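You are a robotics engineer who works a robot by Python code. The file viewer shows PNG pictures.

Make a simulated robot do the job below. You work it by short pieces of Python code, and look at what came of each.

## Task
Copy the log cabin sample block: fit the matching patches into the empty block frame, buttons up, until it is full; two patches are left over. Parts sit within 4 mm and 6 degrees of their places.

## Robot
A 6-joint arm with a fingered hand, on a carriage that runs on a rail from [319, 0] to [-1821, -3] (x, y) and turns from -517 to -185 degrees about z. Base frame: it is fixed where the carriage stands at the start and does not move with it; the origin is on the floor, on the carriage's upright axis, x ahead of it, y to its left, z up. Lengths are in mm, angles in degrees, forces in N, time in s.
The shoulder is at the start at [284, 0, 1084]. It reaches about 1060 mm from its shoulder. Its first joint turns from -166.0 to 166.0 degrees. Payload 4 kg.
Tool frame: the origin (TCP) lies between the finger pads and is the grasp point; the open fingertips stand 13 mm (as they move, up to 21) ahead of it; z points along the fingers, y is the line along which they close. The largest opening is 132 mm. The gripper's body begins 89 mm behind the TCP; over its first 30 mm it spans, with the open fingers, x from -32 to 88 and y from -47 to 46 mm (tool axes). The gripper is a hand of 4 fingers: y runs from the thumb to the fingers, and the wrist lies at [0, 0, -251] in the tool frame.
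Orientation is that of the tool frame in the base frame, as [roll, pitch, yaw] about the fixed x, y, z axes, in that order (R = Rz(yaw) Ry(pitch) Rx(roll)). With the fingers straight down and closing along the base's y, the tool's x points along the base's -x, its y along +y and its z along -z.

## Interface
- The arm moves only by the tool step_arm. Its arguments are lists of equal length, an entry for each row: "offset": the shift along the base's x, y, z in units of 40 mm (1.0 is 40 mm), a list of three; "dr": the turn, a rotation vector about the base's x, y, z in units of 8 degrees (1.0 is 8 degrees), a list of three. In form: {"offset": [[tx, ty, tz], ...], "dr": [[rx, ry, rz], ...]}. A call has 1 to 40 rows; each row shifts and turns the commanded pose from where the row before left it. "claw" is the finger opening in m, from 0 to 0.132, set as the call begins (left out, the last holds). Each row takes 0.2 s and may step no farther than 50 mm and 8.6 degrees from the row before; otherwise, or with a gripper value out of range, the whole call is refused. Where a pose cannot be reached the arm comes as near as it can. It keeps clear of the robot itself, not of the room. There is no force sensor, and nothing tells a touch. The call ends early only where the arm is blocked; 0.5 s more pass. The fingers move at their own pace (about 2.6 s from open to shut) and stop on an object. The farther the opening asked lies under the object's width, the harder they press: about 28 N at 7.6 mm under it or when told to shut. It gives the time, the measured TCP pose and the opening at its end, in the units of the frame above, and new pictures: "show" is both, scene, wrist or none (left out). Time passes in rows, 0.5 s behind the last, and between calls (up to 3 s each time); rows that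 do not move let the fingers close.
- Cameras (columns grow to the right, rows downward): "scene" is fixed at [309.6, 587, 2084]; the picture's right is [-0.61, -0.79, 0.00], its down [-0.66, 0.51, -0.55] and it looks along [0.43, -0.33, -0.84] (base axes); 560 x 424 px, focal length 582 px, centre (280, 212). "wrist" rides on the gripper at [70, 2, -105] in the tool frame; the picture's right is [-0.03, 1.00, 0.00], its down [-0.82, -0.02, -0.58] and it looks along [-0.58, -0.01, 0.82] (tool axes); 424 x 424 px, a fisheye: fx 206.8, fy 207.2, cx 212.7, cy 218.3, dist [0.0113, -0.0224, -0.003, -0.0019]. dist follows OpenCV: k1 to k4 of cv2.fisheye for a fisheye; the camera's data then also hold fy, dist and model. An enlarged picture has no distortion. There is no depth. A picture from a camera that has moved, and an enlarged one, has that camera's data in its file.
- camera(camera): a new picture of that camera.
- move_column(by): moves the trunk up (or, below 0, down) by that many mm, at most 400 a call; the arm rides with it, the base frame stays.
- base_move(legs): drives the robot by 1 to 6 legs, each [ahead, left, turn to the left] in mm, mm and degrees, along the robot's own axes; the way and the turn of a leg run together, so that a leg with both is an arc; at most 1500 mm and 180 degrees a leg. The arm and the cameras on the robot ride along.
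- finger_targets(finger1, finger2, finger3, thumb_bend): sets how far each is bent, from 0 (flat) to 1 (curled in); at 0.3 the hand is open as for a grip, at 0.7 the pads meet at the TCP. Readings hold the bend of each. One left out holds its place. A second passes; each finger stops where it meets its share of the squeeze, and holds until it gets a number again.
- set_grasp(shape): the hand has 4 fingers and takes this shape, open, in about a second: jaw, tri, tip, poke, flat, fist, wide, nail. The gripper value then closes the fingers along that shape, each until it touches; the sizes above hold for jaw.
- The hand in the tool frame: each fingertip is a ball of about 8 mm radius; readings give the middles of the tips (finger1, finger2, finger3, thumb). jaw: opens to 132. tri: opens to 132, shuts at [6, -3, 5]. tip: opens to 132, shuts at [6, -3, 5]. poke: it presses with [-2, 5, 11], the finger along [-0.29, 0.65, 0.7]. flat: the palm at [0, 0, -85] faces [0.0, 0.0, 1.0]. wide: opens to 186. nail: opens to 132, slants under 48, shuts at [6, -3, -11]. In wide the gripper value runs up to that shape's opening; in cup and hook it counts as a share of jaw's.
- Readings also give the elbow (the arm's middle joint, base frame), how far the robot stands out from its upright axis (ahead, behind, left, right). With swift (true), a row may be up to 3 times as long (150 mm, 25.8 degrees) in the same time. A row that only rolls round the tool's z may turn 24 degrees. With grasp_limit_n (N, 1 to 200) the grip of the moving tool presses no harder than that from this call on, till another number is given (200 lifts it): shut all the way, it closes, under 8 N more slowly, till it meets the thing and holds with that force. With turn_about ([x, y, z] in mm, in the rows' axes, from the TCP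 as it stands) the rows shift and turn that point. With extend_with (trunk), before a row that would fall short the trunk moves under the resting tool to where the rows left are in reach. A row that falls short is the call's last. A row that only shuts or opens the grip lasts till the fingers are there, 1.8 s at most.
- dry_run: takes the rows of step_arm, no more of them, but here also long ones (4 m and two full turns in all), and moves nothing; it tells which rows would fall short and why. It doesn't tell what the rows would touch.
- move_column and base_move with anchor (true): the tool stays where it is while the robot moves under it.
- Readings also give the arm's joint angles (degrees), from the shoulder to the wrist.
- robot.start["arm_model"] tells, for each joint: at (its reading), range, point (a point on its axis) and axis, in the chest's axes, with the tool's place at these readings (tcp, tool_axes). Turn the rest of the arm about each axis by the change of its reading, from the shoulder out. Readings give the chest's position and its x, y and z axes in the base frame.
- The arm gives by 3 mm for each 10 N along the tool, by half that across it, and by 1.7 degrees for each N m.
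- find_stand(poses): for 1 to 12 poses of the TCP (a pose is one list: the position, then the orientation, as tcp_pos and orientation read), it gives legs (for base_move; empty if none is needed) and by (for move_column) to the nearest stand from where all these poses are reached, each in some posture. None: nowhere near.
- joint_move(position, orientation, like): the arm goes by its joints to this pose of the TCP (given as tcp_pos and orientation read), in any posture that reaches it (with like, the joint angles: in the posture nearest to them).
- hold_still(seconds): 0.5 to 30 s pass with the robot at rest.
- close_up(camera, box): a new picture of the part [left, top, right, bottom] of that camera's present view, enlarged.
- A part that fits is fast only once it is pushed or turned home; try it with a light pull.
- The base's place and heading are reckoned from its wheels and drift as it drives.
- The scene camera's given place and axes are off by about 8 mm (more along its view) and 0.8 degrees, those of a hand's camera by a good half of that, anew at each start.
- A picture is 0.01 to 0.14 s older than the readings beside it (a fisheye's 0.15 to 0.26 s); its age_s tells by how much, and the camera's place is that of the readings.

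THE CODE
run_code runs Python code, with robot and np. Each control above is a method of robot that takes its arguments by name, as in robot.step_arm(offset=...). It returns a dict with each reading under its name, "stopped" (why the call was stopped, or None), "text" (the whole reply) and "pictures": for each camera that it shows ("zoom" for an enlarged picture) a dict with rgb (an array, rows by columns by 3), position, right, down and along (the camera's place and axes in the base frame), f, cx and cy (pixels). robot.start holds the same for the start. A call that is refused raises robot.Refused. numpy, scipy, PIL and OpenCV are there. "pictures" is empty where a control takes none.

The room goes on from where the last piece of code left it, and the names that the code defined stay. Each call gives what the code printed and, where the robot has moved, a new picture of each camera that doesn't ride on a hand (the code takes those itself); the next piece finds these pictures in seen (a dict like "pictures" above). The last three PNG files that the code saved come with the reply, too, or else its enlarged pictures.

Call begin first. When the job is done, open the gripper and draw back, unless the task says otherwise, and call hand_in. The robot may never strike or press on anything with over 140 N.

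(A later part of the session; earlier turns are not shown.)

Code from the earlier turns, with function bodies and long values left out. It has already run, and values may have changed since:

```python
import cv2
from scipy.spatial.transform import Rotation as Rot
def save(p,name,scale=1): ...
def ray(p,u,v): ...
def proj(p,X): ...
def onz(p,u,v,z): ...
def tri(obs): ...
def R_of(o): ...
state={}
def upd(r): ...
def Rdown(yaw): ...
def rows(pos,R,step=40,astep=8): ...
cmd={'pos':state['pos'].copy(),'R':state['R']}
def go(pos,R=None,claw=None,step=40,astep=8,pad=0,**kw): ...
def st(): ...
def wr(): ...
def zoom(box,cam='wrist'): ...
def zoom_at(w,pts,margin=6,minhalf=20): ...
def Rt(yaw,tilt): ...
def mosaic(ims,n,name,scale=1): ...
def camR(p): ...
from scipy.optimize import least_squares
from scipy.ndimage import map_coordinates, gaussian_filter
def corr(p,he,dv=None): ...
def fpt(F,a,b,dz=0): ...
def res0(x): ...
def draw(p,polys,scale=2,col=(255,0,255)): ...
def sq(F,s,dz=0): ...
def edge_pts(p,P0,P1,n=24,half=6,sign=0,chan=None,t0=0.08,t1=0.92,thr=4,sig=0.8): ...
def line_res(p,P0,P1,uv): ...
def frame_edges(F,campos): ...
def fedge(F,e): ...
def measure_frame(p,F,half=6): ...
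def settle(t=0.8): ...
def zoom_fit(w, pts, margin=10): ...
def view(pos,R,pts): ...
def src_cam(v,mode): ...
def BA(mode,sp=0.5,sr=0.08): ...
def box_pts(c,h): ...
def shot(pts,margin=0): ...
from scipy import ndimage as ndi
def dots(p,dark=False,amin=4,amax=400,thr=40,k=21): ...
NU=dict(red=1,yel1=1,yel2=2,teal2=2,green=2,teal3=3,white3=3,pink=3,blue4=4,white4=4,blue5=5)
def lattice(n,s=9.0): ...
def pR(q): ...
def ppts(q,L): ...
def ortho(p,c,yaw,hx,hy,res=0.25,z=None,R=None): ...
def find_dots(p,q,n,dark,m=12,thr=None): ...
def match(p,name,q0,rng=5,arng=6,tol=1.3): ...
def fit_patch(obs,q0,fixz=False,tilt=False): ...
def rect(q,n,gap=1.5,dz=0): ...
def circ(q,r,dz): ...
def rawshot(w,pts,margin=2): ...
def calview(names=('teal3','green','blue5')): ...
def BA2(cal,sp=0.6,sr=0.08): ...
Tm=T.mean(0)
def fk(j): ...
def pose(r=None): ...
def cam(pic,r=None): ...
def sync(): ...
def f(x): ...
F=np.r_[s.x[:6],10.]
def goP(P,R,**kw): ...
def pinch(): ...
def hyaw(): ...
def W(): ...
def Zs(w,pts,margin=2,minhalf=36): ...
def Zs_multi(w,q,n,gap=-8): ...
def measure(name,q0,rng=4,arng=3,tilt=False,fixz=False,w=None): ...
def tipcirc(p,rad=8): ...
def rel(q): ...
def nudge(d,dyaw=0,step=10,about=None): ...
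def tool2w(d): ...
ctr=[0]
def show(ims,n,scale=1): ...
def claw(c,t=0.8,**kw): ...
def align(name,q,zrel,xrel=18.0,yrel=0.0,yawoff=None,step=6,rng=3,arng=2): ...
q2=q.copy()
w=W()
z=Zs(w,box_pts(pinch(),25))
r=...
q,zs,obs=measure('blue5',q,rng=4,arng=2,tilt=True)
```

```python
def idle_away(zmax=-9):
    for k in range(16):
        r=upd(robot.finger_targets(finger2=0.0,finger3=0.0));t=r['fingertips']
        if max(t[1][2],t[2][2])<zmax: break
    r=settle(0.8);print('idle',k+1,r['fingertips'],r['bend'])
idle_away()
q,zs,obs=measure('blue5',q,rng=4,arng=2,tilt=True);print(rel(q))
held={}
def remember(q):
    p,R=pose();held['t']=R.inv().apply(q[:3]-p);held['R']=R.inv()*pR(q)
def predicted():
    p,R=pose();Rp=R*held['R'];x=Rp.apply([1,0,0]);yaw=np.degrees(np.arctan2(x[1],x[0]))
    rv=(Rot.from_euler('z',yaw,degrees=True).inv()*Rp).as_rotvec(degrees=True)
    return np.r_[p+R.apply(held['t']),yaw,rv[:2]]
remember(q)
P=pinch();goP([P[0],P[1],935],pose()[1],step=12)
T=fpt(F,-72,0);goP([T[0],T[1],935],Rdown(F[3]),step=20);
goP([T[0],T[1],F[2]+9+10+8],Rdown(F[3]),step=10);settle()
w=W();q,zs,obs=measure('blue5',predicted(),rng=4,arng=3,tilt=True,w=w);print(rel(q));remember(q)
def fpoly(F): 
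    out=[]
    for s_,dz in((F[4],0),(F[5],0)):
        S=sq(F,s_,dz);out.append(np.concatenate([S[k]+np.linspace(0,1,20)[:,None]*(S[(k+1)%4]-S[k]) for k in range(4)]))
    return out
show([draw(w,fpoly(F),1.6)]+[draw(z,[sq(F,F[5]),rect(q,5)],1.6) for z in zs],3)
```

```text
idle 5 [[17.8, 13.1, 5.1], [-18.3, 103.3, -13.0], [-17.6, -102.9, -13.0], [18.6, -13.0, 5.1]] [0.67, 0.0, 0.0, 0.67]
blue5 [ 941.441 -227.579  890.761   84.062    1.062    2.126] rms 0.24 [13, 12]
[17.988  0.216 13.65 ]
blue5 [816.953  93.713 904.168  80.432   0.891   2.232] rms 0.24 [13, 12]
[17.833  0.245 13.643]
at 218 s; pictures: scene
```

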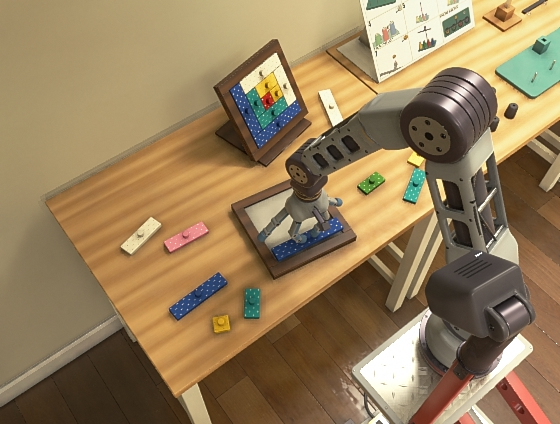

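View /workdir/runs/start0/p005.png

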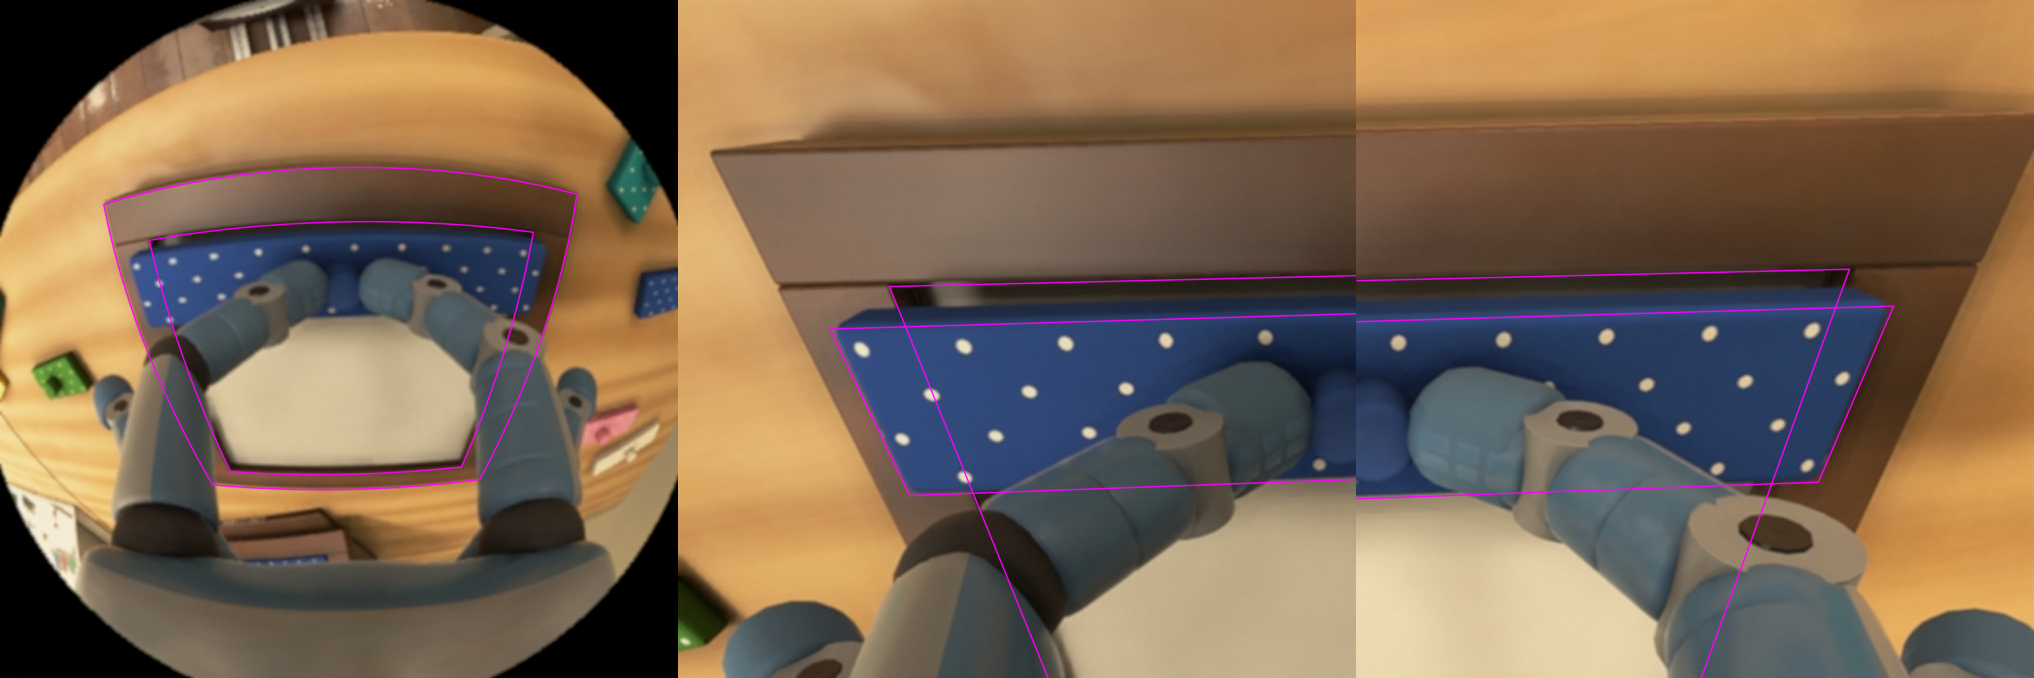

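```python
def show(ims,n,scale=1):
    ctr[0]+=1
    ims=[i['rgb'] if isinstance(i,dict) else i for i in ims]
    w=max(i.shape[1] for i in ims)*n;h=max(i.shape[0] for i in ims)*((len(ims)+n-1)//n)
    scale=min(scale,1900/w,1900/h);mosaic(ims,n,'p%03d.png'%ctr[0],scale)
def place_to(Tq,step=5,level=True):
    """move the held patch to pose Tq (x,y,z,yaw), level"""
    p,R=pose();cmd['pos'],cmd['R']=p,R
    cur=predicted();yaw=cur[3]+(Tq[3]-cur[3]+90)%180-90
    if level: Rn=Rot.from_euler('z',yaw,degrees=True)*held['R'].inv()
    else: Rn=Rot.from_euler('z',yaw-cur[3],degrees=True)*R
    r=go(np.array(Tq[:3])-Rn.apply(held['t']),Rn,step=step,astep=4);return settle(0.7)
def toF(q,Fm=None):
    Fm=F if Fm is None else Fm
    d=Rot.from_euler('z',-Fm[3],degrees=True).apply(np.array(q[:3])-Fm[:3])
    return np.r_[d,(q[3]-Fm[3]+45)%180-45,q[4:]]
def corner_views(w,corners,half=30,res=0.1,Fm=None,dz=0,s=100):
    Fm=F if Fm is None else Fm
    ims=[]
    for a,b in corners:
        c=fpt(Fm,a*s,b*s,dz);z=Zs(w,box_pts(c,half*0.8))
        im,Pw,ok=ortho(z,c,Fm[3]-90,half,half,res)  # a up, b left
        im=(255*(im/255.)**0.6).astype(np.uint8).copy()
        def px(A,B): return (int(round((half-(B-b*s))/res*16)),int(round((half-(A-a*s))/res*16)))
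        for S in(Fm[4],Fm[5]):
            for t in np.arange(-half,half,4):
                cv2.line(im,px(a*S,b*s+t),px(a*S,b*s+t+1.5),(255,0,255),1,cv2.LINE_AA,4)
                cv2.line(im,px(a*s+t,b*S),px(a*s+t+1.5,b*S),(255,0,255),1,cv2.LINE_AA,4)
        ims.append(im)
    return ims
T=fpt(F,-71,0);place_to([T[0],T[1],F[2]+10+16,F[3]+90])
w=W();q,zs,obs=measure('blue5',predicted(),rng=4,arng=3,tilt=True,w=w);remember(q);print(toF(q))
show(corner_views(w,[(1,1),(1,-1),(-1,1),(-1,-1)]),2,1.3)
```

```text
blue5 [818.928  93.179 910.647  80.482  -0.134  -0.151] rms 0.24 [13, 12]
[-69.779   0.181  26.22   89.699  -0.134  -0.151]
at 219 s; pictures: scene, p006.png
```

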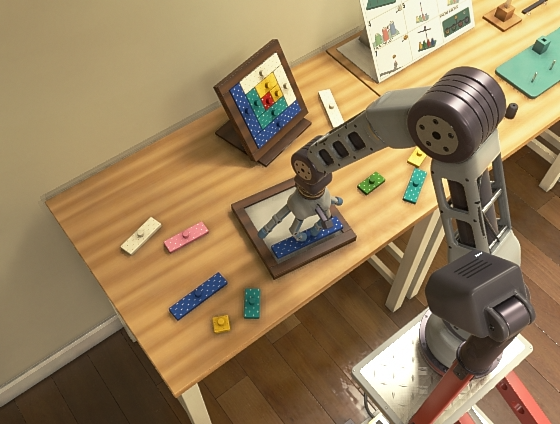

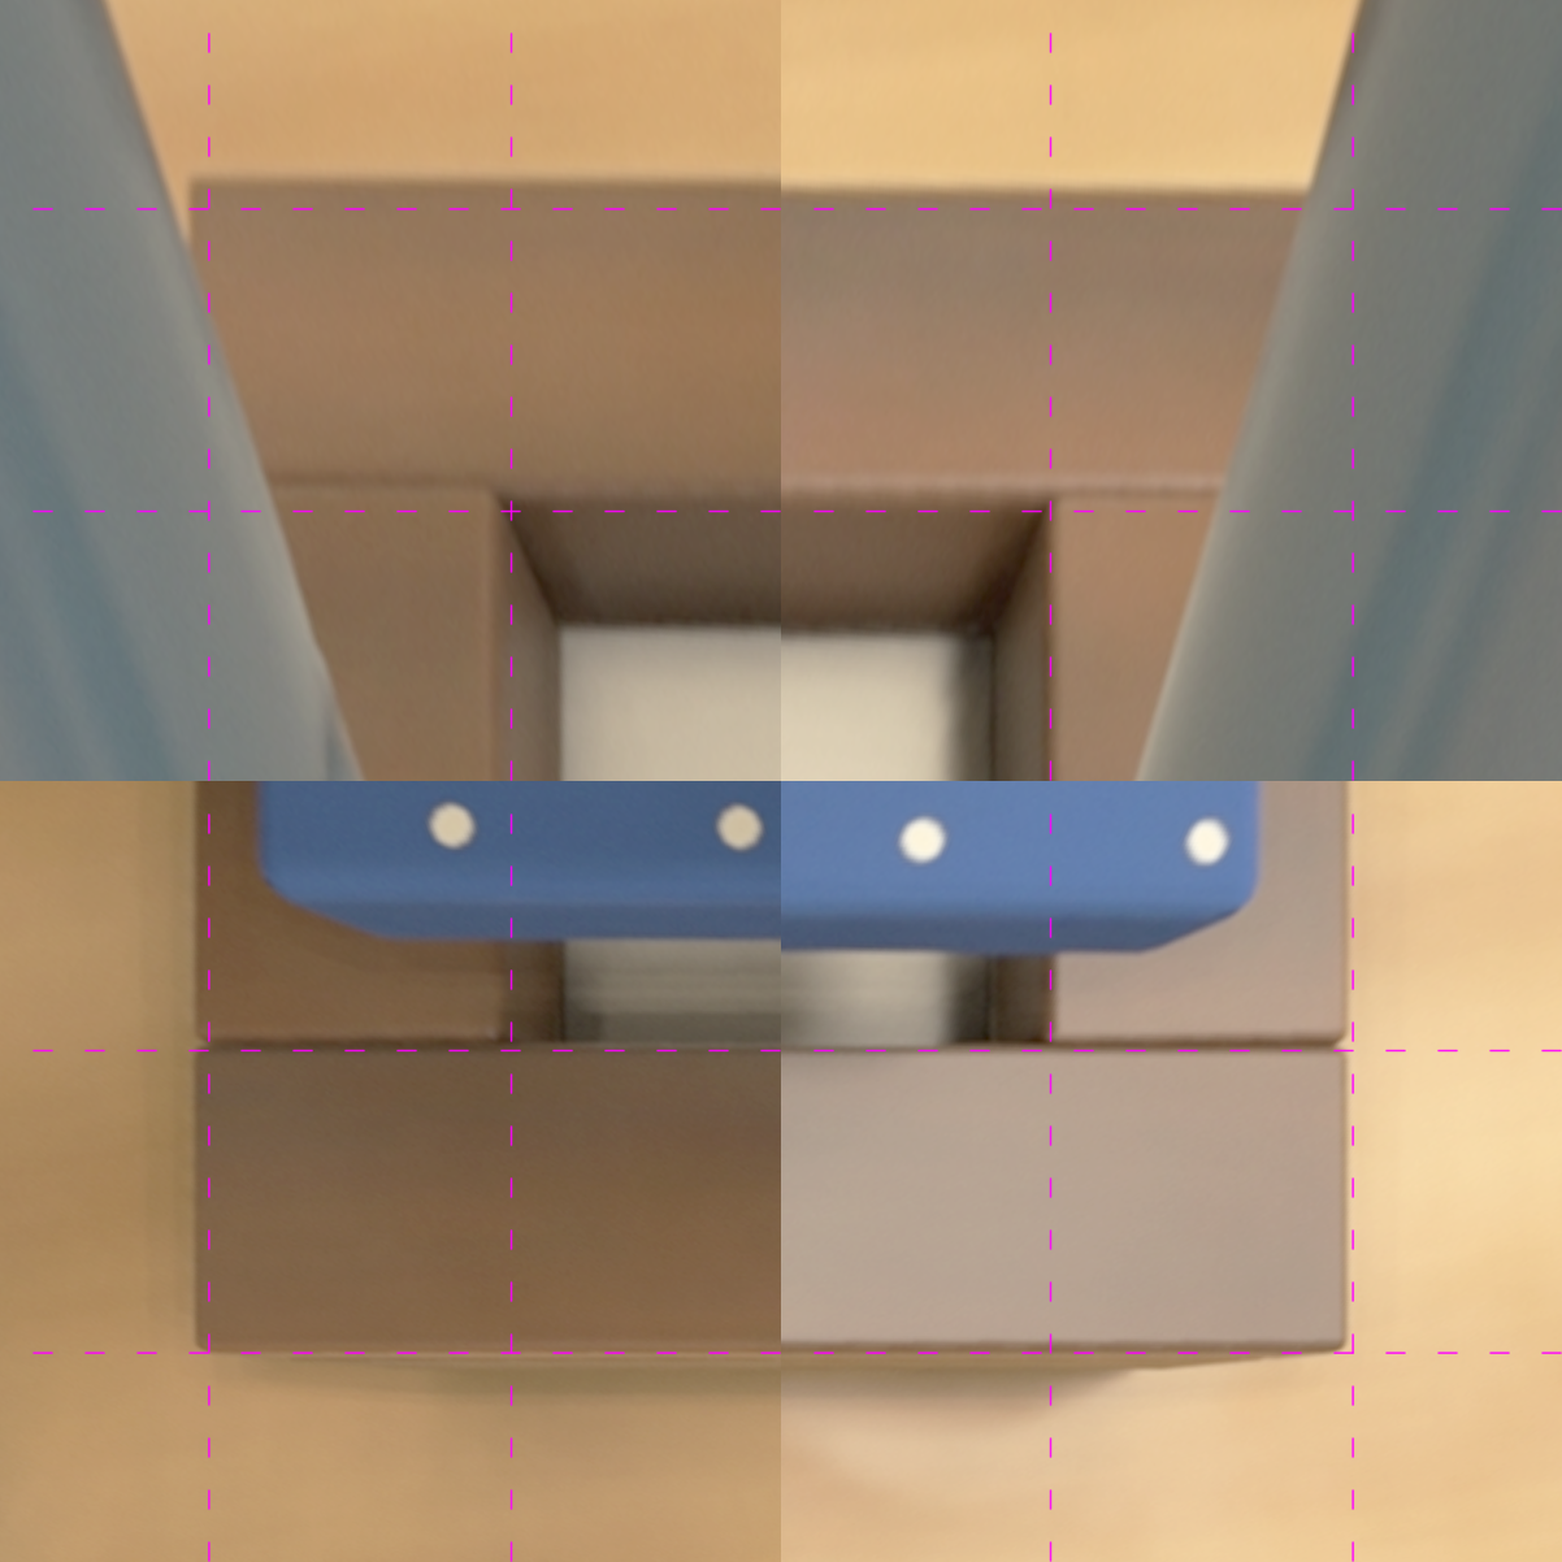

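```python
F=np.r_[fpt(F,0.7,0.45,0.45),F[3]-0.1,114,91,8]
def frame_meas(w,F0,corners=((1,1),(1,-1),(-1,1),(-1,-1)),win=2.2,verbose=True,others=()):
    cp=w['position'];loc=Rot.from_euler('z',-F0[3],degrees=True).apply(cp-F0[:3]);obs=[];zs=[]
    So,Si,h=F0[4:7]
    for a,b in corners:
        c=fpt(F0,a*92,b*92);uv=proj(w,c)
        if np.hypot(uv[0]-212,uv[1]-218)>170 or uv[1]>335: continue
        z=Zs(w,box_pts(c,27));zs.append((a,b,z))
        img=gaussian_filter(z['rgb'].astype(float),(0.6,0.6,0));g=np.log(img.mean(2)+8);rb=(img[...,0]-img[...,2])/(img.sum(2)+20)
        segs=[]
        # (axis, sign, level, dz, from, to, kind)
        for t0,t1 in((68,82),(82,96),(96,110)):
            if loc[0]*a<So-2: segs.append((0,a,So,0,b*t0,b*t1,'o'))
            if loc[1]*b<So-2: segs.append((1,b,So,0,a*t0,a*t1,'o'))
        segs+=[(0,a,Si,0,b*95,b*103,'j'),(0,a,Si,0,b*103,b*111,'j')]
        for t0,t1 in((68,77),(77,86)):
            if loc[0]*a>Si+3: segs.append((0,a,Si,0,b*t0,b*t1,'i'))
            if loc[1]*b>Si+3: segs.append((1,b,Si,0,a*t0,a*t1,'i'))
        for ax,sg,lev,dz,t0,t1,kind in segs:
            ss=np.arange(-win-4,win+4.01,0.1);ts=np.linspace(t0,t1,15);S,Tt=np.meshgrid(sg*(lev+ss),ts)
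            Pw=fpt(F0,S,Tt,dz) if ax==0 else fpt(F0,Tt,S,dz)
            uv=proj(z,Pw.reshape(-1,3))
            if uv.min()<1 or uv.max()>422: continue
            pr=map_coordinates(g,[uv[:,1],uv[:,0]],order=1).reshape(S.shape);col=map_coordinates(rb,[uv[:,1],uv[:,0]],order=1).reshape(S.shape)
            inside=(ss<-win-0.5) if kind=='o' else (ss>win+0.5)
            if not(0.03<col[:,inside].min() and np.exp(pr[:,inside].max())<150): continue
            if kind!='i' and col.min()<0.02: continue
            m=np.exp(pr).mean(0)
            if kind=='j': resp=ndi.gaussian_filter1d(m,3.5,order=2)*10
            elif kind=='o': resp=ndi.gaussian_filter1d(m,2.5,order=1)
            else: resp=-ndi.gaussian_filter1d(m,2.5,order=1)
            k=np.nonzero(np.abs(ss)<=win)[0];i=k[resp[k].argmax()]
            if i in(k[0],k[-1]) or resp[i]<(0.6 if kind=='j' else 1.5): continue
            s_=sg*(lev+ss[i]);tm=(t0+t1)/2
            X=fpt(F0,s_,tm,dz) if ax==0 else fpt(F0,tm,s_,dz)
            obs.append((ax,sg,lev,kind,X))
    def res(x):
        out=[]
        for ax,sg,lev,kind,X in obs:
            d=X-cp;Y=cp+d*(x[2]-cp[2])/d[2];l=Rot.from_euler('z',-x[3],degrees=True).apply(Y-x[:3])
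            out.append((l[ax]-sg*lev)/(0.15+0.001*np.linalg.norm(d[:2])))
        return np.r_[out,(x[:3]-F0[:3])/[1.5,1.5,0.6],(x[3]-F0[3])/0.5]
    s=least_squares(res,F0[:4].copy(),loss='soft_l1');Fn=np.r_[s.x,F0[4:]]
    if verbose: print('frame',toF(s.x,F0)[:4],len(obs),'med %.2f'%np.median(np.abs(s.fun)))
    if verbose>1: print([(o[0],o[1],o[3],round(float(r_)*0.3,2)) for o,r_ in zip(obs,s.fun)])
    return Fn
Fl=frame_meas(w,F,verbose=2);print(toF(q,Fl))
show(corner_views(w,[(1,1),(1,-1),(-1,1),(-1,-1)],Fm=Fl),2,1.0)
```

```text
frame [ 0.355 -0.035  0.049 -0.112] 19 med 0.17
[(0, 1, 'o', 0.01), (0, 1, 'o', 0.06), (0, 1, 'o', 0.04), (0, 1, 'j', -0.09), (0, 1, 'o', 0.08), (0, 1, 'o', 0.03), (0, 1, 'o', 0.05), (0, 1, 'j', -0.34), (1, 1, 'o', 0.02), (1, 1, 'o', -0.01), (0, -1, 'j', -0.76), (0, -1, 'j', -0.87), (0, -1, 'i', 1.89), (0, -1, 'i', 1.81), (1, -1, 'o', 0.03), (1, -1, 'o', -0.0), (1, -1, 'o', -0.03), (0, -1, 'j', -0.09), (0, -1, 'j', 0.05)]
[-70.833  -0.495  25.721  89.911  -0.134  -0.151]
at 219 s; pictures: p007.png
```

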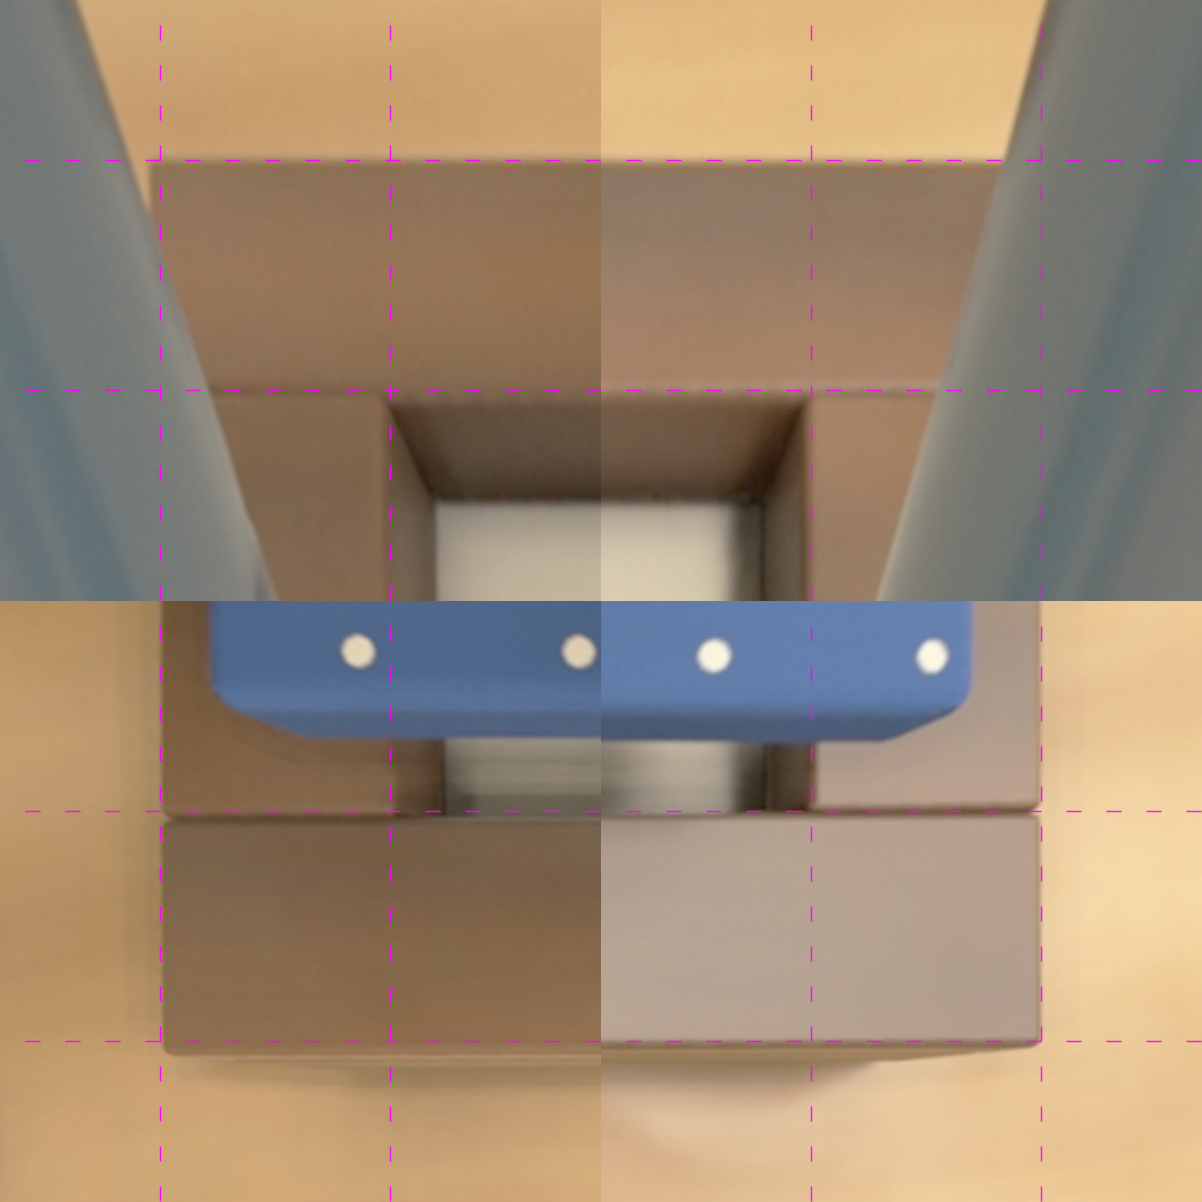

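```python
def frame_obs(w,F0,corners=((1,1),(1,-1),(-1,1),(-1,-1)),win=2.2):
    cp=w['position'];loc=Rot.from_euler('z',-F0[3],degrees=True).apply(cp-F0[:3]);obs=[]
    So,Si,h=F0[4:7]
    for a,b in corners:
        c=fpt(F0,a*92,b*92);uv=proj(w,c)
        if np.hypot(uv[0]-212,uv[1]-218)>175 or uv[1]>335: continue
        z=Zs(w,box_pts(c,27))
        img=gaussian_filter(z['rgb'].astype(float),(0.6,0.6,0));g=img.mean(2);rb=(img[...,0]-img[...,2])/(img.sum(2)+20)
        segs=[]
        for t0,t1 in((68,82),(82,96),(96,110)):
            if loc[0]*a<So-2: segs.append((0,a,So,b*t0,b*t1,'o'))
            if loc[1]*b<So-2: segs.append((1,b,So,a*t0,a*t1,'o'))
        segs+=[(0,a,Si,b*95,b*103,'j'),(0,a,Si,b*103,b*111,'j')]
        for ax,sg,lev,t0,t1,kind in segs:
            ss=np.arange(-win-3,win+3.01,0.1);ts=np.linspace(t0,t1,15);S,Tt=np.meshgrid(sg*(lev+ss),ts)
            Pw=fpt(F0,S,Tt) if ax==0 else fpt(F0,Tt,S)
            uv=proj(z,Pw.reshape(-1,3))
            if uv.min()<1 or uv.max()>422: continue
            pr=map_coordinates(g,[uv[:,1],uv[:,0]],order=1).reshape(S.shape);col=map_coordinates(rb,[uv[:,1],uv[:,0]],order=1).reshape(S.shape)
            inside=(ss<-win-0.5) if kind=='o' else (np.abs(ss)>win+0.5)
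            if not(0.03<col[:,inside].min() and pr[:,inside].max()<160) or col.min()<0.02: continue
            m=pr.mean(0)
            resp=ndi.gaussian_filter1d(m,3.5,order=2)*10 if kind=='j' else ndi.gaussian_filter1d(m,2.5,order=1)
            k=np.nonzero(np.abs(ss)<=win)[0];i=k[resp[k].argmax()]
            if i in(k[0],k[-1]) or resp[i]<(0.6 if kind=='j' else 1.5): continue
            s_=sg*(lev+ss[i]);tm=(t0+t1)/2
            obs.append((ax,sg,lev,kind,fpt(F0,s_,tm) if ax==0 else fpt(F0,tm,s_)))
    return obs
def frame_meas(w,F0,at=(0,0),verbose=1,**kw):
    obs=frame_obs(w,F0,**kw);cp=w['position']
    def res(x):
        R=pR(x);nrm=R.apply([0,0,1]);out=[]
        for ax,sg,lev,kind,X in obs:
            d=X-cp;Y=cp+d*((x[:3]-cp)@nrm)/(d@nrm);l=R.inv().apply(Y-x[:3])
            out.append((l[ax]-sg*lev)/(0.08+0.0012*np.linalg.norm(d[:2])))
        return np.r_[out,(x[:3]-F0[:3])/[1.,1.,0.6],(x[3]-F0[3])/0.4,x[4:]/0.15]
    s=least_squares(res,np.r_[F0[:4],0,0],loss='soft_l1');x=s.x
    A=np.array([*at,0.]);c=x[:3]+pR(x).apply(A)-pR(x[:4]).apply(A);Fn=np.r_[c,x[3],F0[4:]]
    if verbose: print('frame',toF(Fn[:4],F0)[:4],'tilt',x[4:],len(obs),'med %.2f'%np.median(np.abs(s.fun)))
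    if verbose>1: print([(o[0],o[1],o[3],round(float(r_),1)) for o,r_ in zip(obs,s.fun)])
    return Fn
Fl=frame_meas(w,F,(-72,0),2);print(toF(q,Fl))
def look(name,at,Fm=None,**kw):
    global q,Fl,w,zs
    w=W();q,zs,obs=measure(name,predicted(),rng=4,arng=3,tilt=True,w=w);remember(q)
    Fl=frame_meas(w,F,at,**kw);print('   in frame',toF(q,Fl),'hand',held['t'])
def toT(at,dz,ang,**kw):
    T=fpt(Fl,*at,dz);return place_to([*T,Fl[3]+ang],**kw)
toT((-72,0),12.5,90);look('blue5',(-72,0))
show(corner_views(w,[(-1,1),(-1,-1)],Fm=Fl),2,1.0)
```

```text
frame [-0.011  0.111  0.077  0.096] tilt [ 0.122 -0.055] 17 med 0.11
[(0, 1, 'o', 0.1), (0, 1, 'o', 0.0), (0, 1, 'o', 0.2), (0, 1, 'j', 0.0), (0, 1, 'o', 0.1), (0, 1, 'o', 0.1), (0, 1, 'o', 0.2), (0, 1, 'j', -1.1), (1, 1, 'o', -0.1), (1, 1, 'o', 0.1), (0, -1, 'j', 0.1), (0, -1, 'j', -0.3), (1, -1, 'o', -0.1), (1, -1, 'o', 0.0), (1, -1, 'o', 0.1), (0, -1, 'j', -0.1), (0, -1, 'j', 0.3)]
[-70.468  -0.384  25.693  89.703  -0.134  -0.151]
blue5 [816.618  93.991 897.74   81.035  -0.123  -0.09 ] rms 0.24 [13, 12]
frame [-0.586  0.332  0.059  0.161] tilt [ 0.112 -0.048] 14 med 0.17
   in frame [-72.305  -0.093  12.804  90.191  -0.123  -0.09 ] hand [17.839  0.244 13.666]
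at 221 s; pictures: scene, p008.png
```

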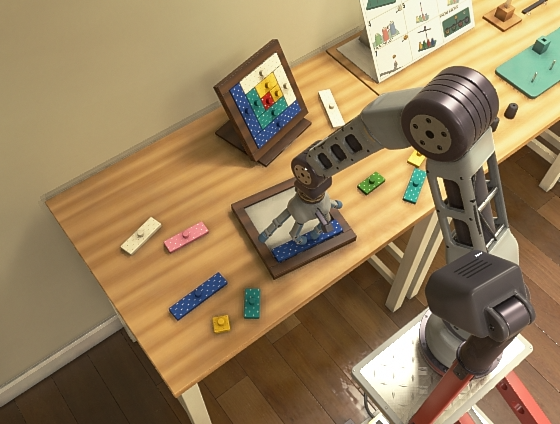

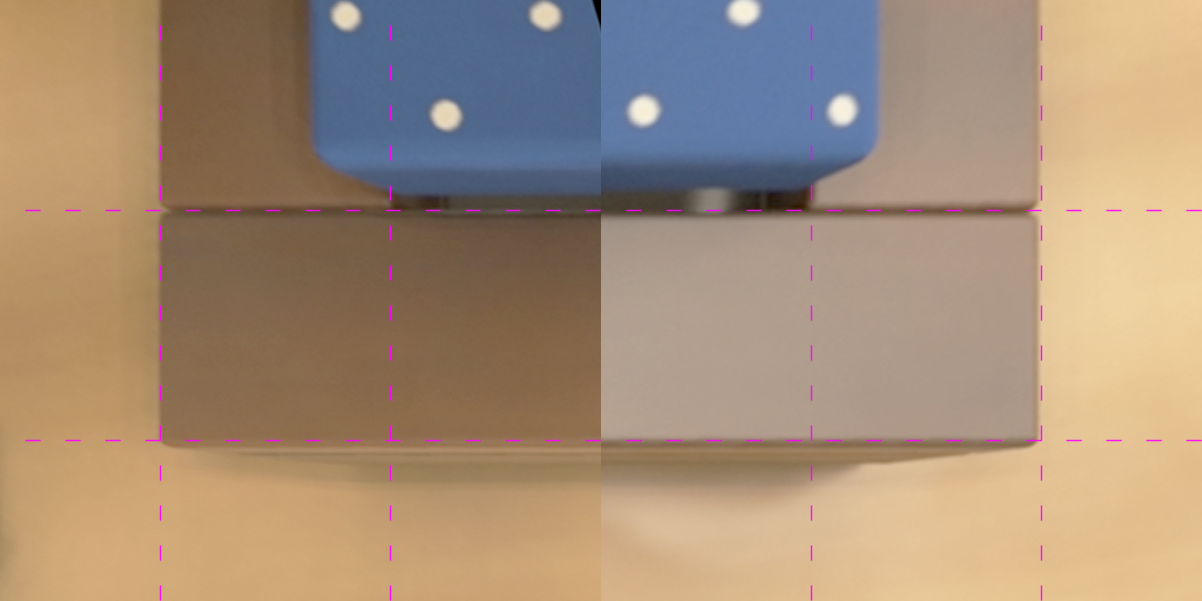

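```python
toT((-72.2,0),7,90,step=3);look('blue5',(-72,0))
if abs(toF(q,Fl)[2]-7)<1.2:
    toT((-72.5,0),3.5,90,step=2);look('blue5',(-72,0))
    for k in range(2):
        nudge([0,0,-1]);settle(0.6);look('blue5',(-72,0))
show(corner_views(w,[(-1,1),(-1,-1)],Fm=Fl),2,1.0)
```

```text
blue5 [816.233  93.306 891.937  81.001  -0.048   0.644] rms 0.24 [13, 12]
frame [-0.593 -0.14  -0.408  0.162] tilt [0.044 0.013] 15 med 0.15
   in frame [-72.568  -0.357   7.468  90.157  -0.048   0.644] hand [17.82   0.4   13.677]
blue5 [817.066  93.353 888.758  80.347   0.331  -0.139] rms 0.24 [13, 12]
frame [-0.356 -0.081 -0.472  0.071] tilt [ 0.092 -0.038] 15 med 0.09
   in frame [-71.989  -0.35    4.353  89.594   0.331  -0.139] hand [17.686  0.486 13.461]
blue5 [817.277  93.341 888.784  80.409   0.37   -0.102] rms 0.25 [13, 12]
frame [-0.163 -0.028 -0.444  0.15 ] tilt [ 0.083 -0.063] 14 med 0.14
   in frame [-71.973  -0.282   4.351  89.576   0.37   -0.102] hand [17.704  0.659 13.104]
blue5 [817.67   93.864 888.862  80.44    0.334  -0.126] rms 0.24 [13, 12]
frame [-0.015  0.461 -0.267  0.146] tilt [ 0.079 -0.061] 15 med 0.19
   in frame [-71.817  -0.197   4.252  89.611   0.334  -0.126] hand [17.88   0.672 13.474]
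at 226 s; pictures: scene, p009.png
```

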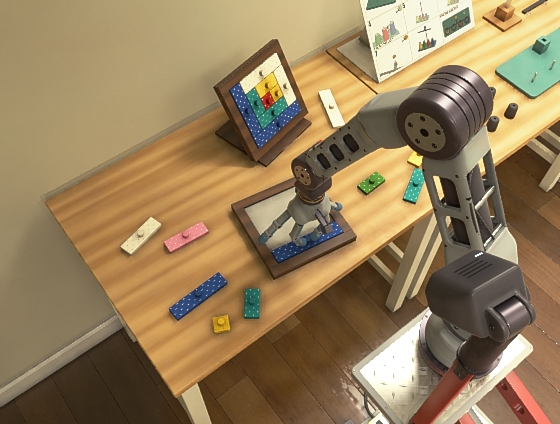

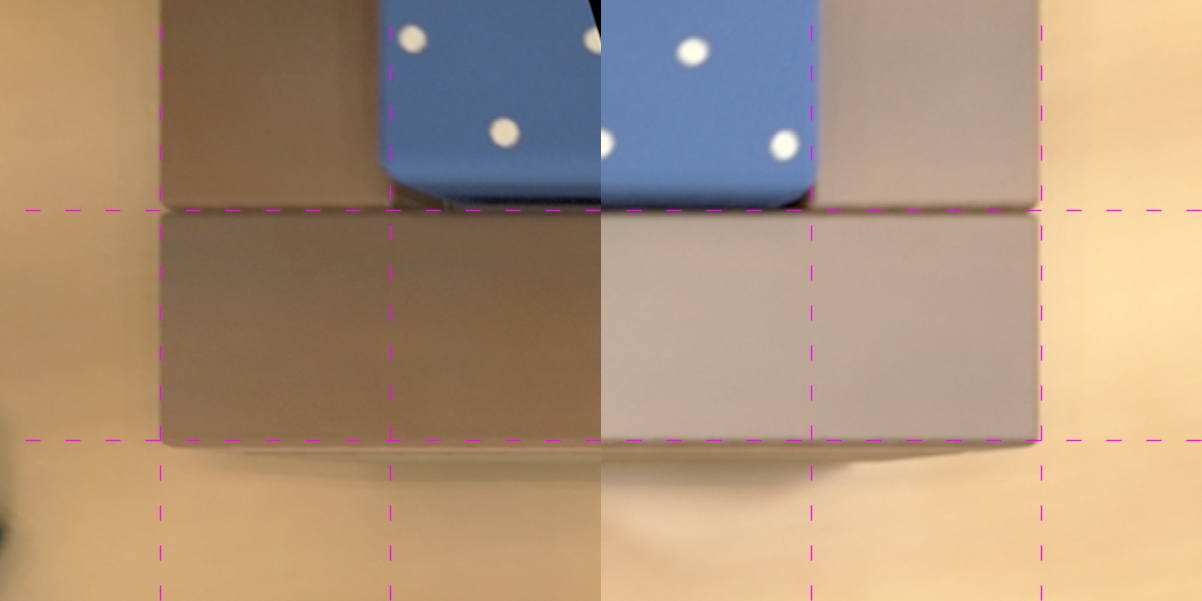

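```python
nudge([0,0,2.2]);settle(0.6);look('blue5',(-72,0))
for k in range(4):
    r=upd(robot.finger_targets(finger1=0.6,thumb_bend=0.6));t=r['fingertips'];print(t)
    if t[0][1]>19 and t[3][1]<-19: break
settle(0.5);look('blue5',(-72,0))
nudge([0,0,30],step=8)
upd(robot.step_arm(offset=[[0,0,0]],dr=[[0,0,0]],grasp_limit_n=200));upd(robot.set_grasp(shape='tip'))
T=fpt(F,-10,0);goP([T[0],T[1],975],Rdown(F[3]));settle(1.0)
w=W();qb,zs,obs=measure('blue5',q[:4],tilt=True,w=w);Fl=frame_meas(w,F,(-72,0),2);print(toF(qb,Fl))
show(corner_views(w,[(-1,1),(-1,-1)],Fm=Fl)+[w],3,1.0)
```

```text
blue5 [816.86   93.569 888.78   80.448   0.341  -0.085] rms 0.29 [13, 13]
frame [-0.646  0.014 -0.403  0.167] tilt [ 0.101 -0.053] 16 med 0.14
   in frame [-71.938  -0.145   4.306  89.599   0.341  -0.085] hand [17.845  0.541 14.216]
[[17.7, 19.5, 5.8], [-18.3, 103.3, -13.0], [-17.6, -102.9, -13.0], [19.2, -18.3, 4.1]]
[[18.0, 24.9, 5.3], [-18.3, 103.3, -13.0], [-17.6, -102.9, -13.0], [19.4, -18.9, 2.8]]
[[18.0, 24.9, 5.3], [-18.3, 103.3, -13.0], [-17.6, -102.9, -13.0], [18.9, -19.7, 1.7]]
blue5 [817.198  93.939 889.192  80.408   0.412  -0.127] rms 0.23 [12, 12]
frame [-0.4    0.518 -0.045  0.112] tilt [ 0.111 -0.065] 19 med 0.16
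   in frame [-71.91   -0.299   4.36   89.613   0.412  -0.127] hand [17.909  0.371 12.692]
blue5 [816.744  93.393 888.609  80.41   -1.27   -0.069] rms 0.21 [23, 23]
frame [-1.192 -0.076 -0.508  0.168] tilt [ 0.092 -0.014] 24 med 0.40
[(0, 1, 'o', 0.4), (1, 1, 'o', 0.4), (0, 1, 'o', 0.4), (1, 1, 'o', -0.1), (0, 1, 'o', 0.5), (1, 1, 'o', 0.1), (0, 1, 'j', -1.0), (0, 1, 'j', -0.9), (0, 1, 'o', 0.3), (1, -1, 'o', -0.1), (0, 1, 'o', 0.2), (1, -1, 'o', -0.2), (0, 1, 'o', 0.1), (1, -1, 'o', -0.3), (0, 1, 'j', -1.1), (0, 1, 'j', -1.1), (0, -1, 'o', -0.5), (1, -1, 'o', -0.5), (0, -1, 'o', -0.2), (1, -1, 'o', 0.2), (0, -1, 'o', -0.4), (1, -1, 'o', 0.4), (0, -1, 'j', 2.0), (0, -1, 'j', 1.8)]
[-71.478  -0.248   4.24   89.559  -1.27   -0.069]
at 236 s; pictures: scene, p010.png
```

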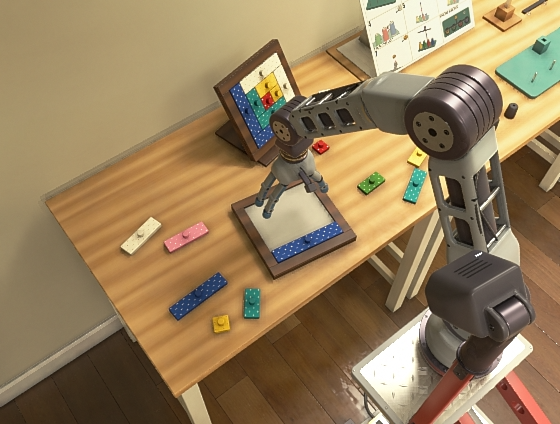

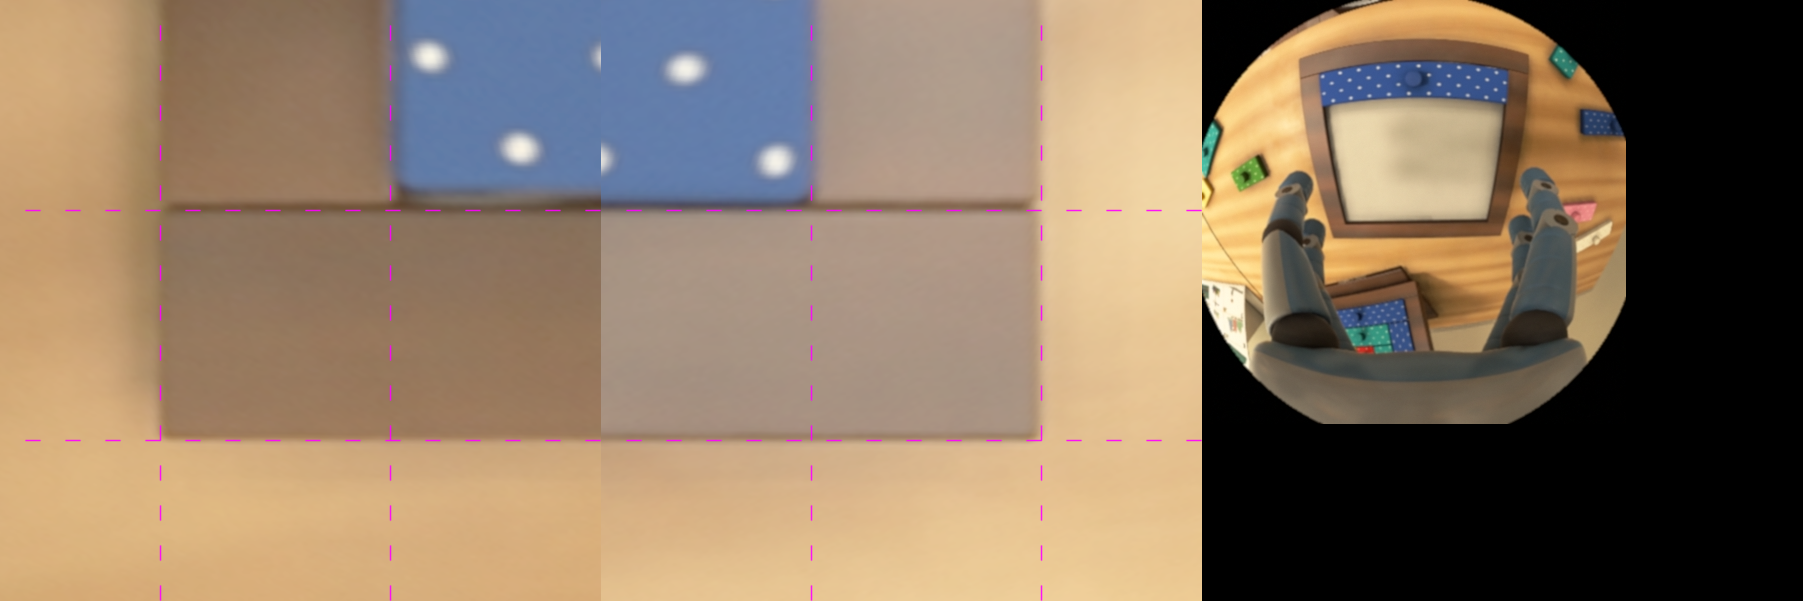

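```python
def cam_over(a,b,h,yaw):
    R=Rdown(yaw);T=fpt(F,a,b,h);sync();go(T-R.apply(Tm),R);settle(0.8);return W()
def grid_view(w,a,b,half=25,res=0.06,Fm=None,dz=2,polys=()):
    Fm=F if Fm is None else Fm
    c=fpt(Fm,a,b,dz);z=Zs(w,box_pts(c,half*0.85),minhalf=30)
    im,Pw,ok=ortho(z,c,Fm[3]-90,half,half,res);im=(255*(im/255.)**0.6).astype(np.uint8).copy();n=im.shape[0]
    for t in range(int(np.ceil(a-half)),int(a+half)+1):
        y=int(round((half-(t-a))/res));cv2.line(im,(0,y),(14 if t%5==0 else 6,y),(0,0,0),1)
        if t%5==0: cv2.putText(im,str(t),(16,y+4),0,0.45,(0,0,0),1)
    for t in range(int(np.ceil(b-half)),int(b+half)+1):
        x=int(round((half-(t-b))/res));cv2.line(im,(x,n-1),(x,n-(14 if t%5==0 else 6)),(0,0,0),1)
        if t%5==0: cv2.putText(im,str(t),(x-10,n-18),0,0.45,(0,0,0),1)
    return im
ims=[]
for b in(90,-90):
    w=cam_over(-90,b,150,F[3]);qq,zs,obs=measure('blue5',qb[:4],w=w)
    # express in a frame tied to the patch
    Fp=np.r_[qq[:3],qq[3]-90,F[4:]];Fp[:3]=fpt(Fp,72,0,-4.3)
    ims.append(grid_view(w,-90,b,Fm=Fp,dz=0))
show(ims,2)
```

```text
blue5 [816.978  93.52  888.879  80.357] rms 0.34 [31, 28]
blue5 [816.986  93.878 888.83   80.424] rms 0.23 [28, 30]
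at 240 s; pictures: scene, p011.png
```

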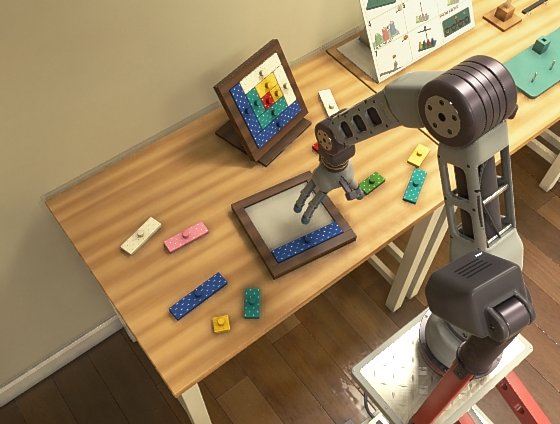

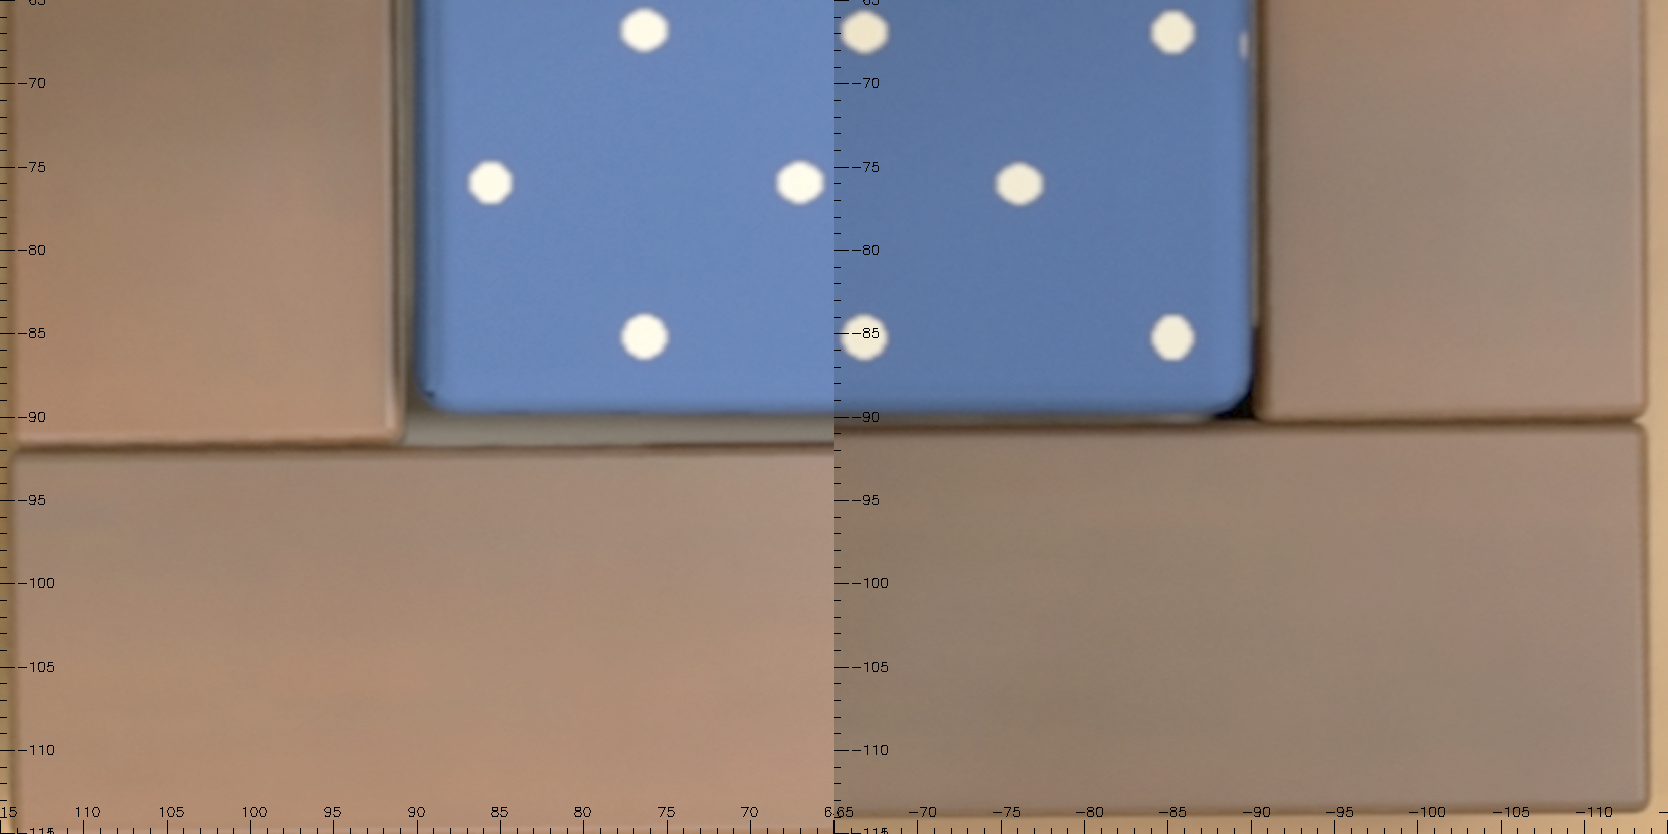

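```python
F=np.r_[fpt(F,-0.55,0.1,-0.35),F[3]+0.15,114,90.5,8];DZ=4.3
def rect(q,n,gap=0.4,dz=0):
    a=18*n-gap/2;b=18-gap/2
    return ppts(q,np.array([[-a,-b,dz],[a,-b,dz],[a,b,dz],[-a,b,dz]]))
def wrap(a,m=360): return (a+m/2)%m-m/2
def approach(name,q0,hy,opening=0.027,h0=45):
    """hand yaw hy (near the wanted one), ends with tips beside the button"""
    m=90 if NU[name]==1 else 180
    off=q0[3]-hy; off=round(off/45)*45
    goP([q0[0],q0[1],q0[2]+h0+30],Rdown(hy),claw=opening,grasp_limit_n=200);settle(1.2)
    q,zs,obs=measure(name,q0[:4],rng=6,arng=5)
    if q is None: return None
    print('w',state['r']['width'])
    def al(q,zrel,step):
        p,R=pose();dy=wrap(q[3]-off-hyaw(),m)
        Rn=Rdown(hyaw()+dy);sync();go(q[:3]-Rn.apply([18,0,zrel]),Rn,step=step);settle(0.6)
        q2,zs,obs=measure(name,q,rng=3,arng=2);print('   rel',rel(q2),'dyaw %.2f'%wrap(q2[3]-off-hyaw(),m));return q2
    q=al(q,30,15);q=al(q,17,6)
    for k in range(4):
        e=rel(q)-[18,0,14.0]
        if abs(e[0])<0.45 and abs(e[1])<0.7 and -0.35<e[2]<0.45: break
        nudge(tool2w(e),step=3);settle(0.6);q,zs,obs=measure(name,q,rng=3,arng=2);print('   rel',rel(q))
    return q
def grip(name,q,f=6):
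    claw(0.0,1.0,grasp_limit_n=f)
    q,zs,obs=measure(name,q,rng=3,arng=2,tilt=True);remember(q);print('   gripped',rel(q));return q
P=pinch();goP([P[0],P[1],960],pose()[1])
q=approach('blue5',qb,F[3]-0.4)
q=grip('blue5',q);look('blue5',(-72,0))
show([w],1,1.5)
```

```text
blue5 [817.26   93.822 888.852  80.496] rms 0.30 [19, 20]
w 27.4
blue5 [817.605  93.57  889.439  80.334] rms 0.33 [15, 15]
   rel [17.791  0.239 30.857] dyaw 0.28
blue5 [817.063  93.379 889.071  80.309] rms 0.33 [14, 12]
   rel [18.064 -0.264 17.665] dyaw -0.25
blue5 [817.158  93.321 889.191  80.332] rms 0.52 [14, 13]
   rel [18.034 -0.359 13.478]
blue5 [817.173  93.326 889.172  80.325] rms 0.51 [14, 13]
   rel [18.02  -0.351 13.497]
blue5 [816.872  93.999 888.905  80.439] rms 0.47 [14, 13]
   rel [18.044 -0.34  14.499]
blue5 [816.613  93.914 889.092  80.446] rms 0.30 [13, 13]
   rel [17.561  0.609 13.539]
claw 0.0 w 6.2 [[17.6, 13.9, 4.6], [-18.5, 7.0, 5.0], [-18.0, -5.3, 5.2], [19.0, -13.4, 4.6]] [0.67, 0.71, 0.71, 0.67]
blue5 [816.961  93.915 889.116  80.457   0.362  -0.143] rms 0.49 [14, 13]
   gripped [17.217  0.666 13.515]
blue5 [816.941  93.912 889.127  80.447   0.35   -0.14 ] rms 0.51 [14, 13]
frame [-0.94   0.541  0.256  0.015] tilt [0.014 0.019] 10 med 0.06
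   in frame [-71.068  -0.424   4.345  89.599   0.35   -0.14 ] hand [17.236  0.66  13.504]
at 253 s; pictures: scene, p012.png
```

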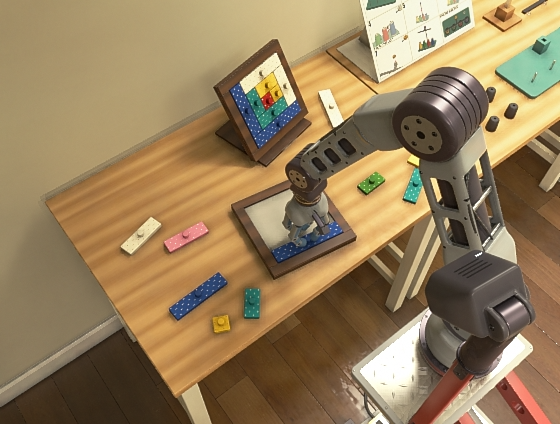

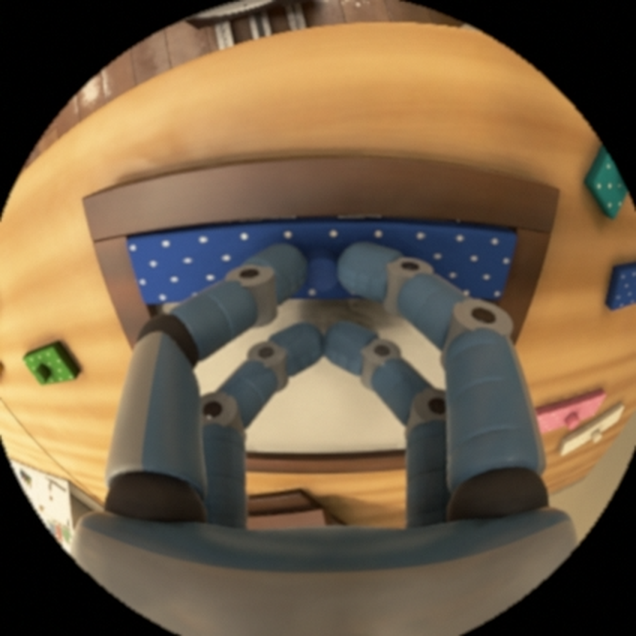

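```python
def fdir(a,b,z=0): return Rot.from_euler('z',F[3],degrees=True).apply([a,b,z])
nudge(fdir(-1.0,0.2,0.6),0.35,step=1);settle(0.6);look('blue5',(-72,0))
nudge(fdir(-0.7,0,0),0,step=1);settle(0.6);look('blue5',(-72,0))
nudge(fdir(-0.6,0,0),0,step=1);settle(0.6);look('blue5',(-72,0))
show(corner_views(w,[(-1,1),(-1,-1)],Fm=Fl),2,1.0)
```

```text
blue5 [815.717  94.335 889.288  80.425   0.607   0.041] rms 0.46 [14, 13]
frame [-1.362  0.263 -0.28   0.025] tilt [ 0.005 -0.013] 10 med 0.08
   in frame [-71.923   0.09    5.042  89.567   0.607   0.041] hand [17.203  0.615 13.717]
blue5 [815.747  94.4   889.434  80.406   0.72    0.361] rms 0.48 [14, 12]
frame [-1.362  0.263 -0.28   0.025] tilt [ 0.005 -0.013] 10 med 0.08
   in frame [-71.903   0.158   5.187  89.549   0.72    0.361] hand [17.184  0.684 13.572]
blue5 [815.747  94.32  890.185  80.745  -1.266   0.171] rms 0.26 [13, 13]
frame [-0.541  0.523  0.328 -0.08 ] tilt [0.017 0.016] 10 med 0.11
   in frame [-72.712  -0.313   5.33   89.992  -1.266   0.171] hand [16.807  0.718 13.46 ]
at 256 s; pictures: scene, p013.png
```

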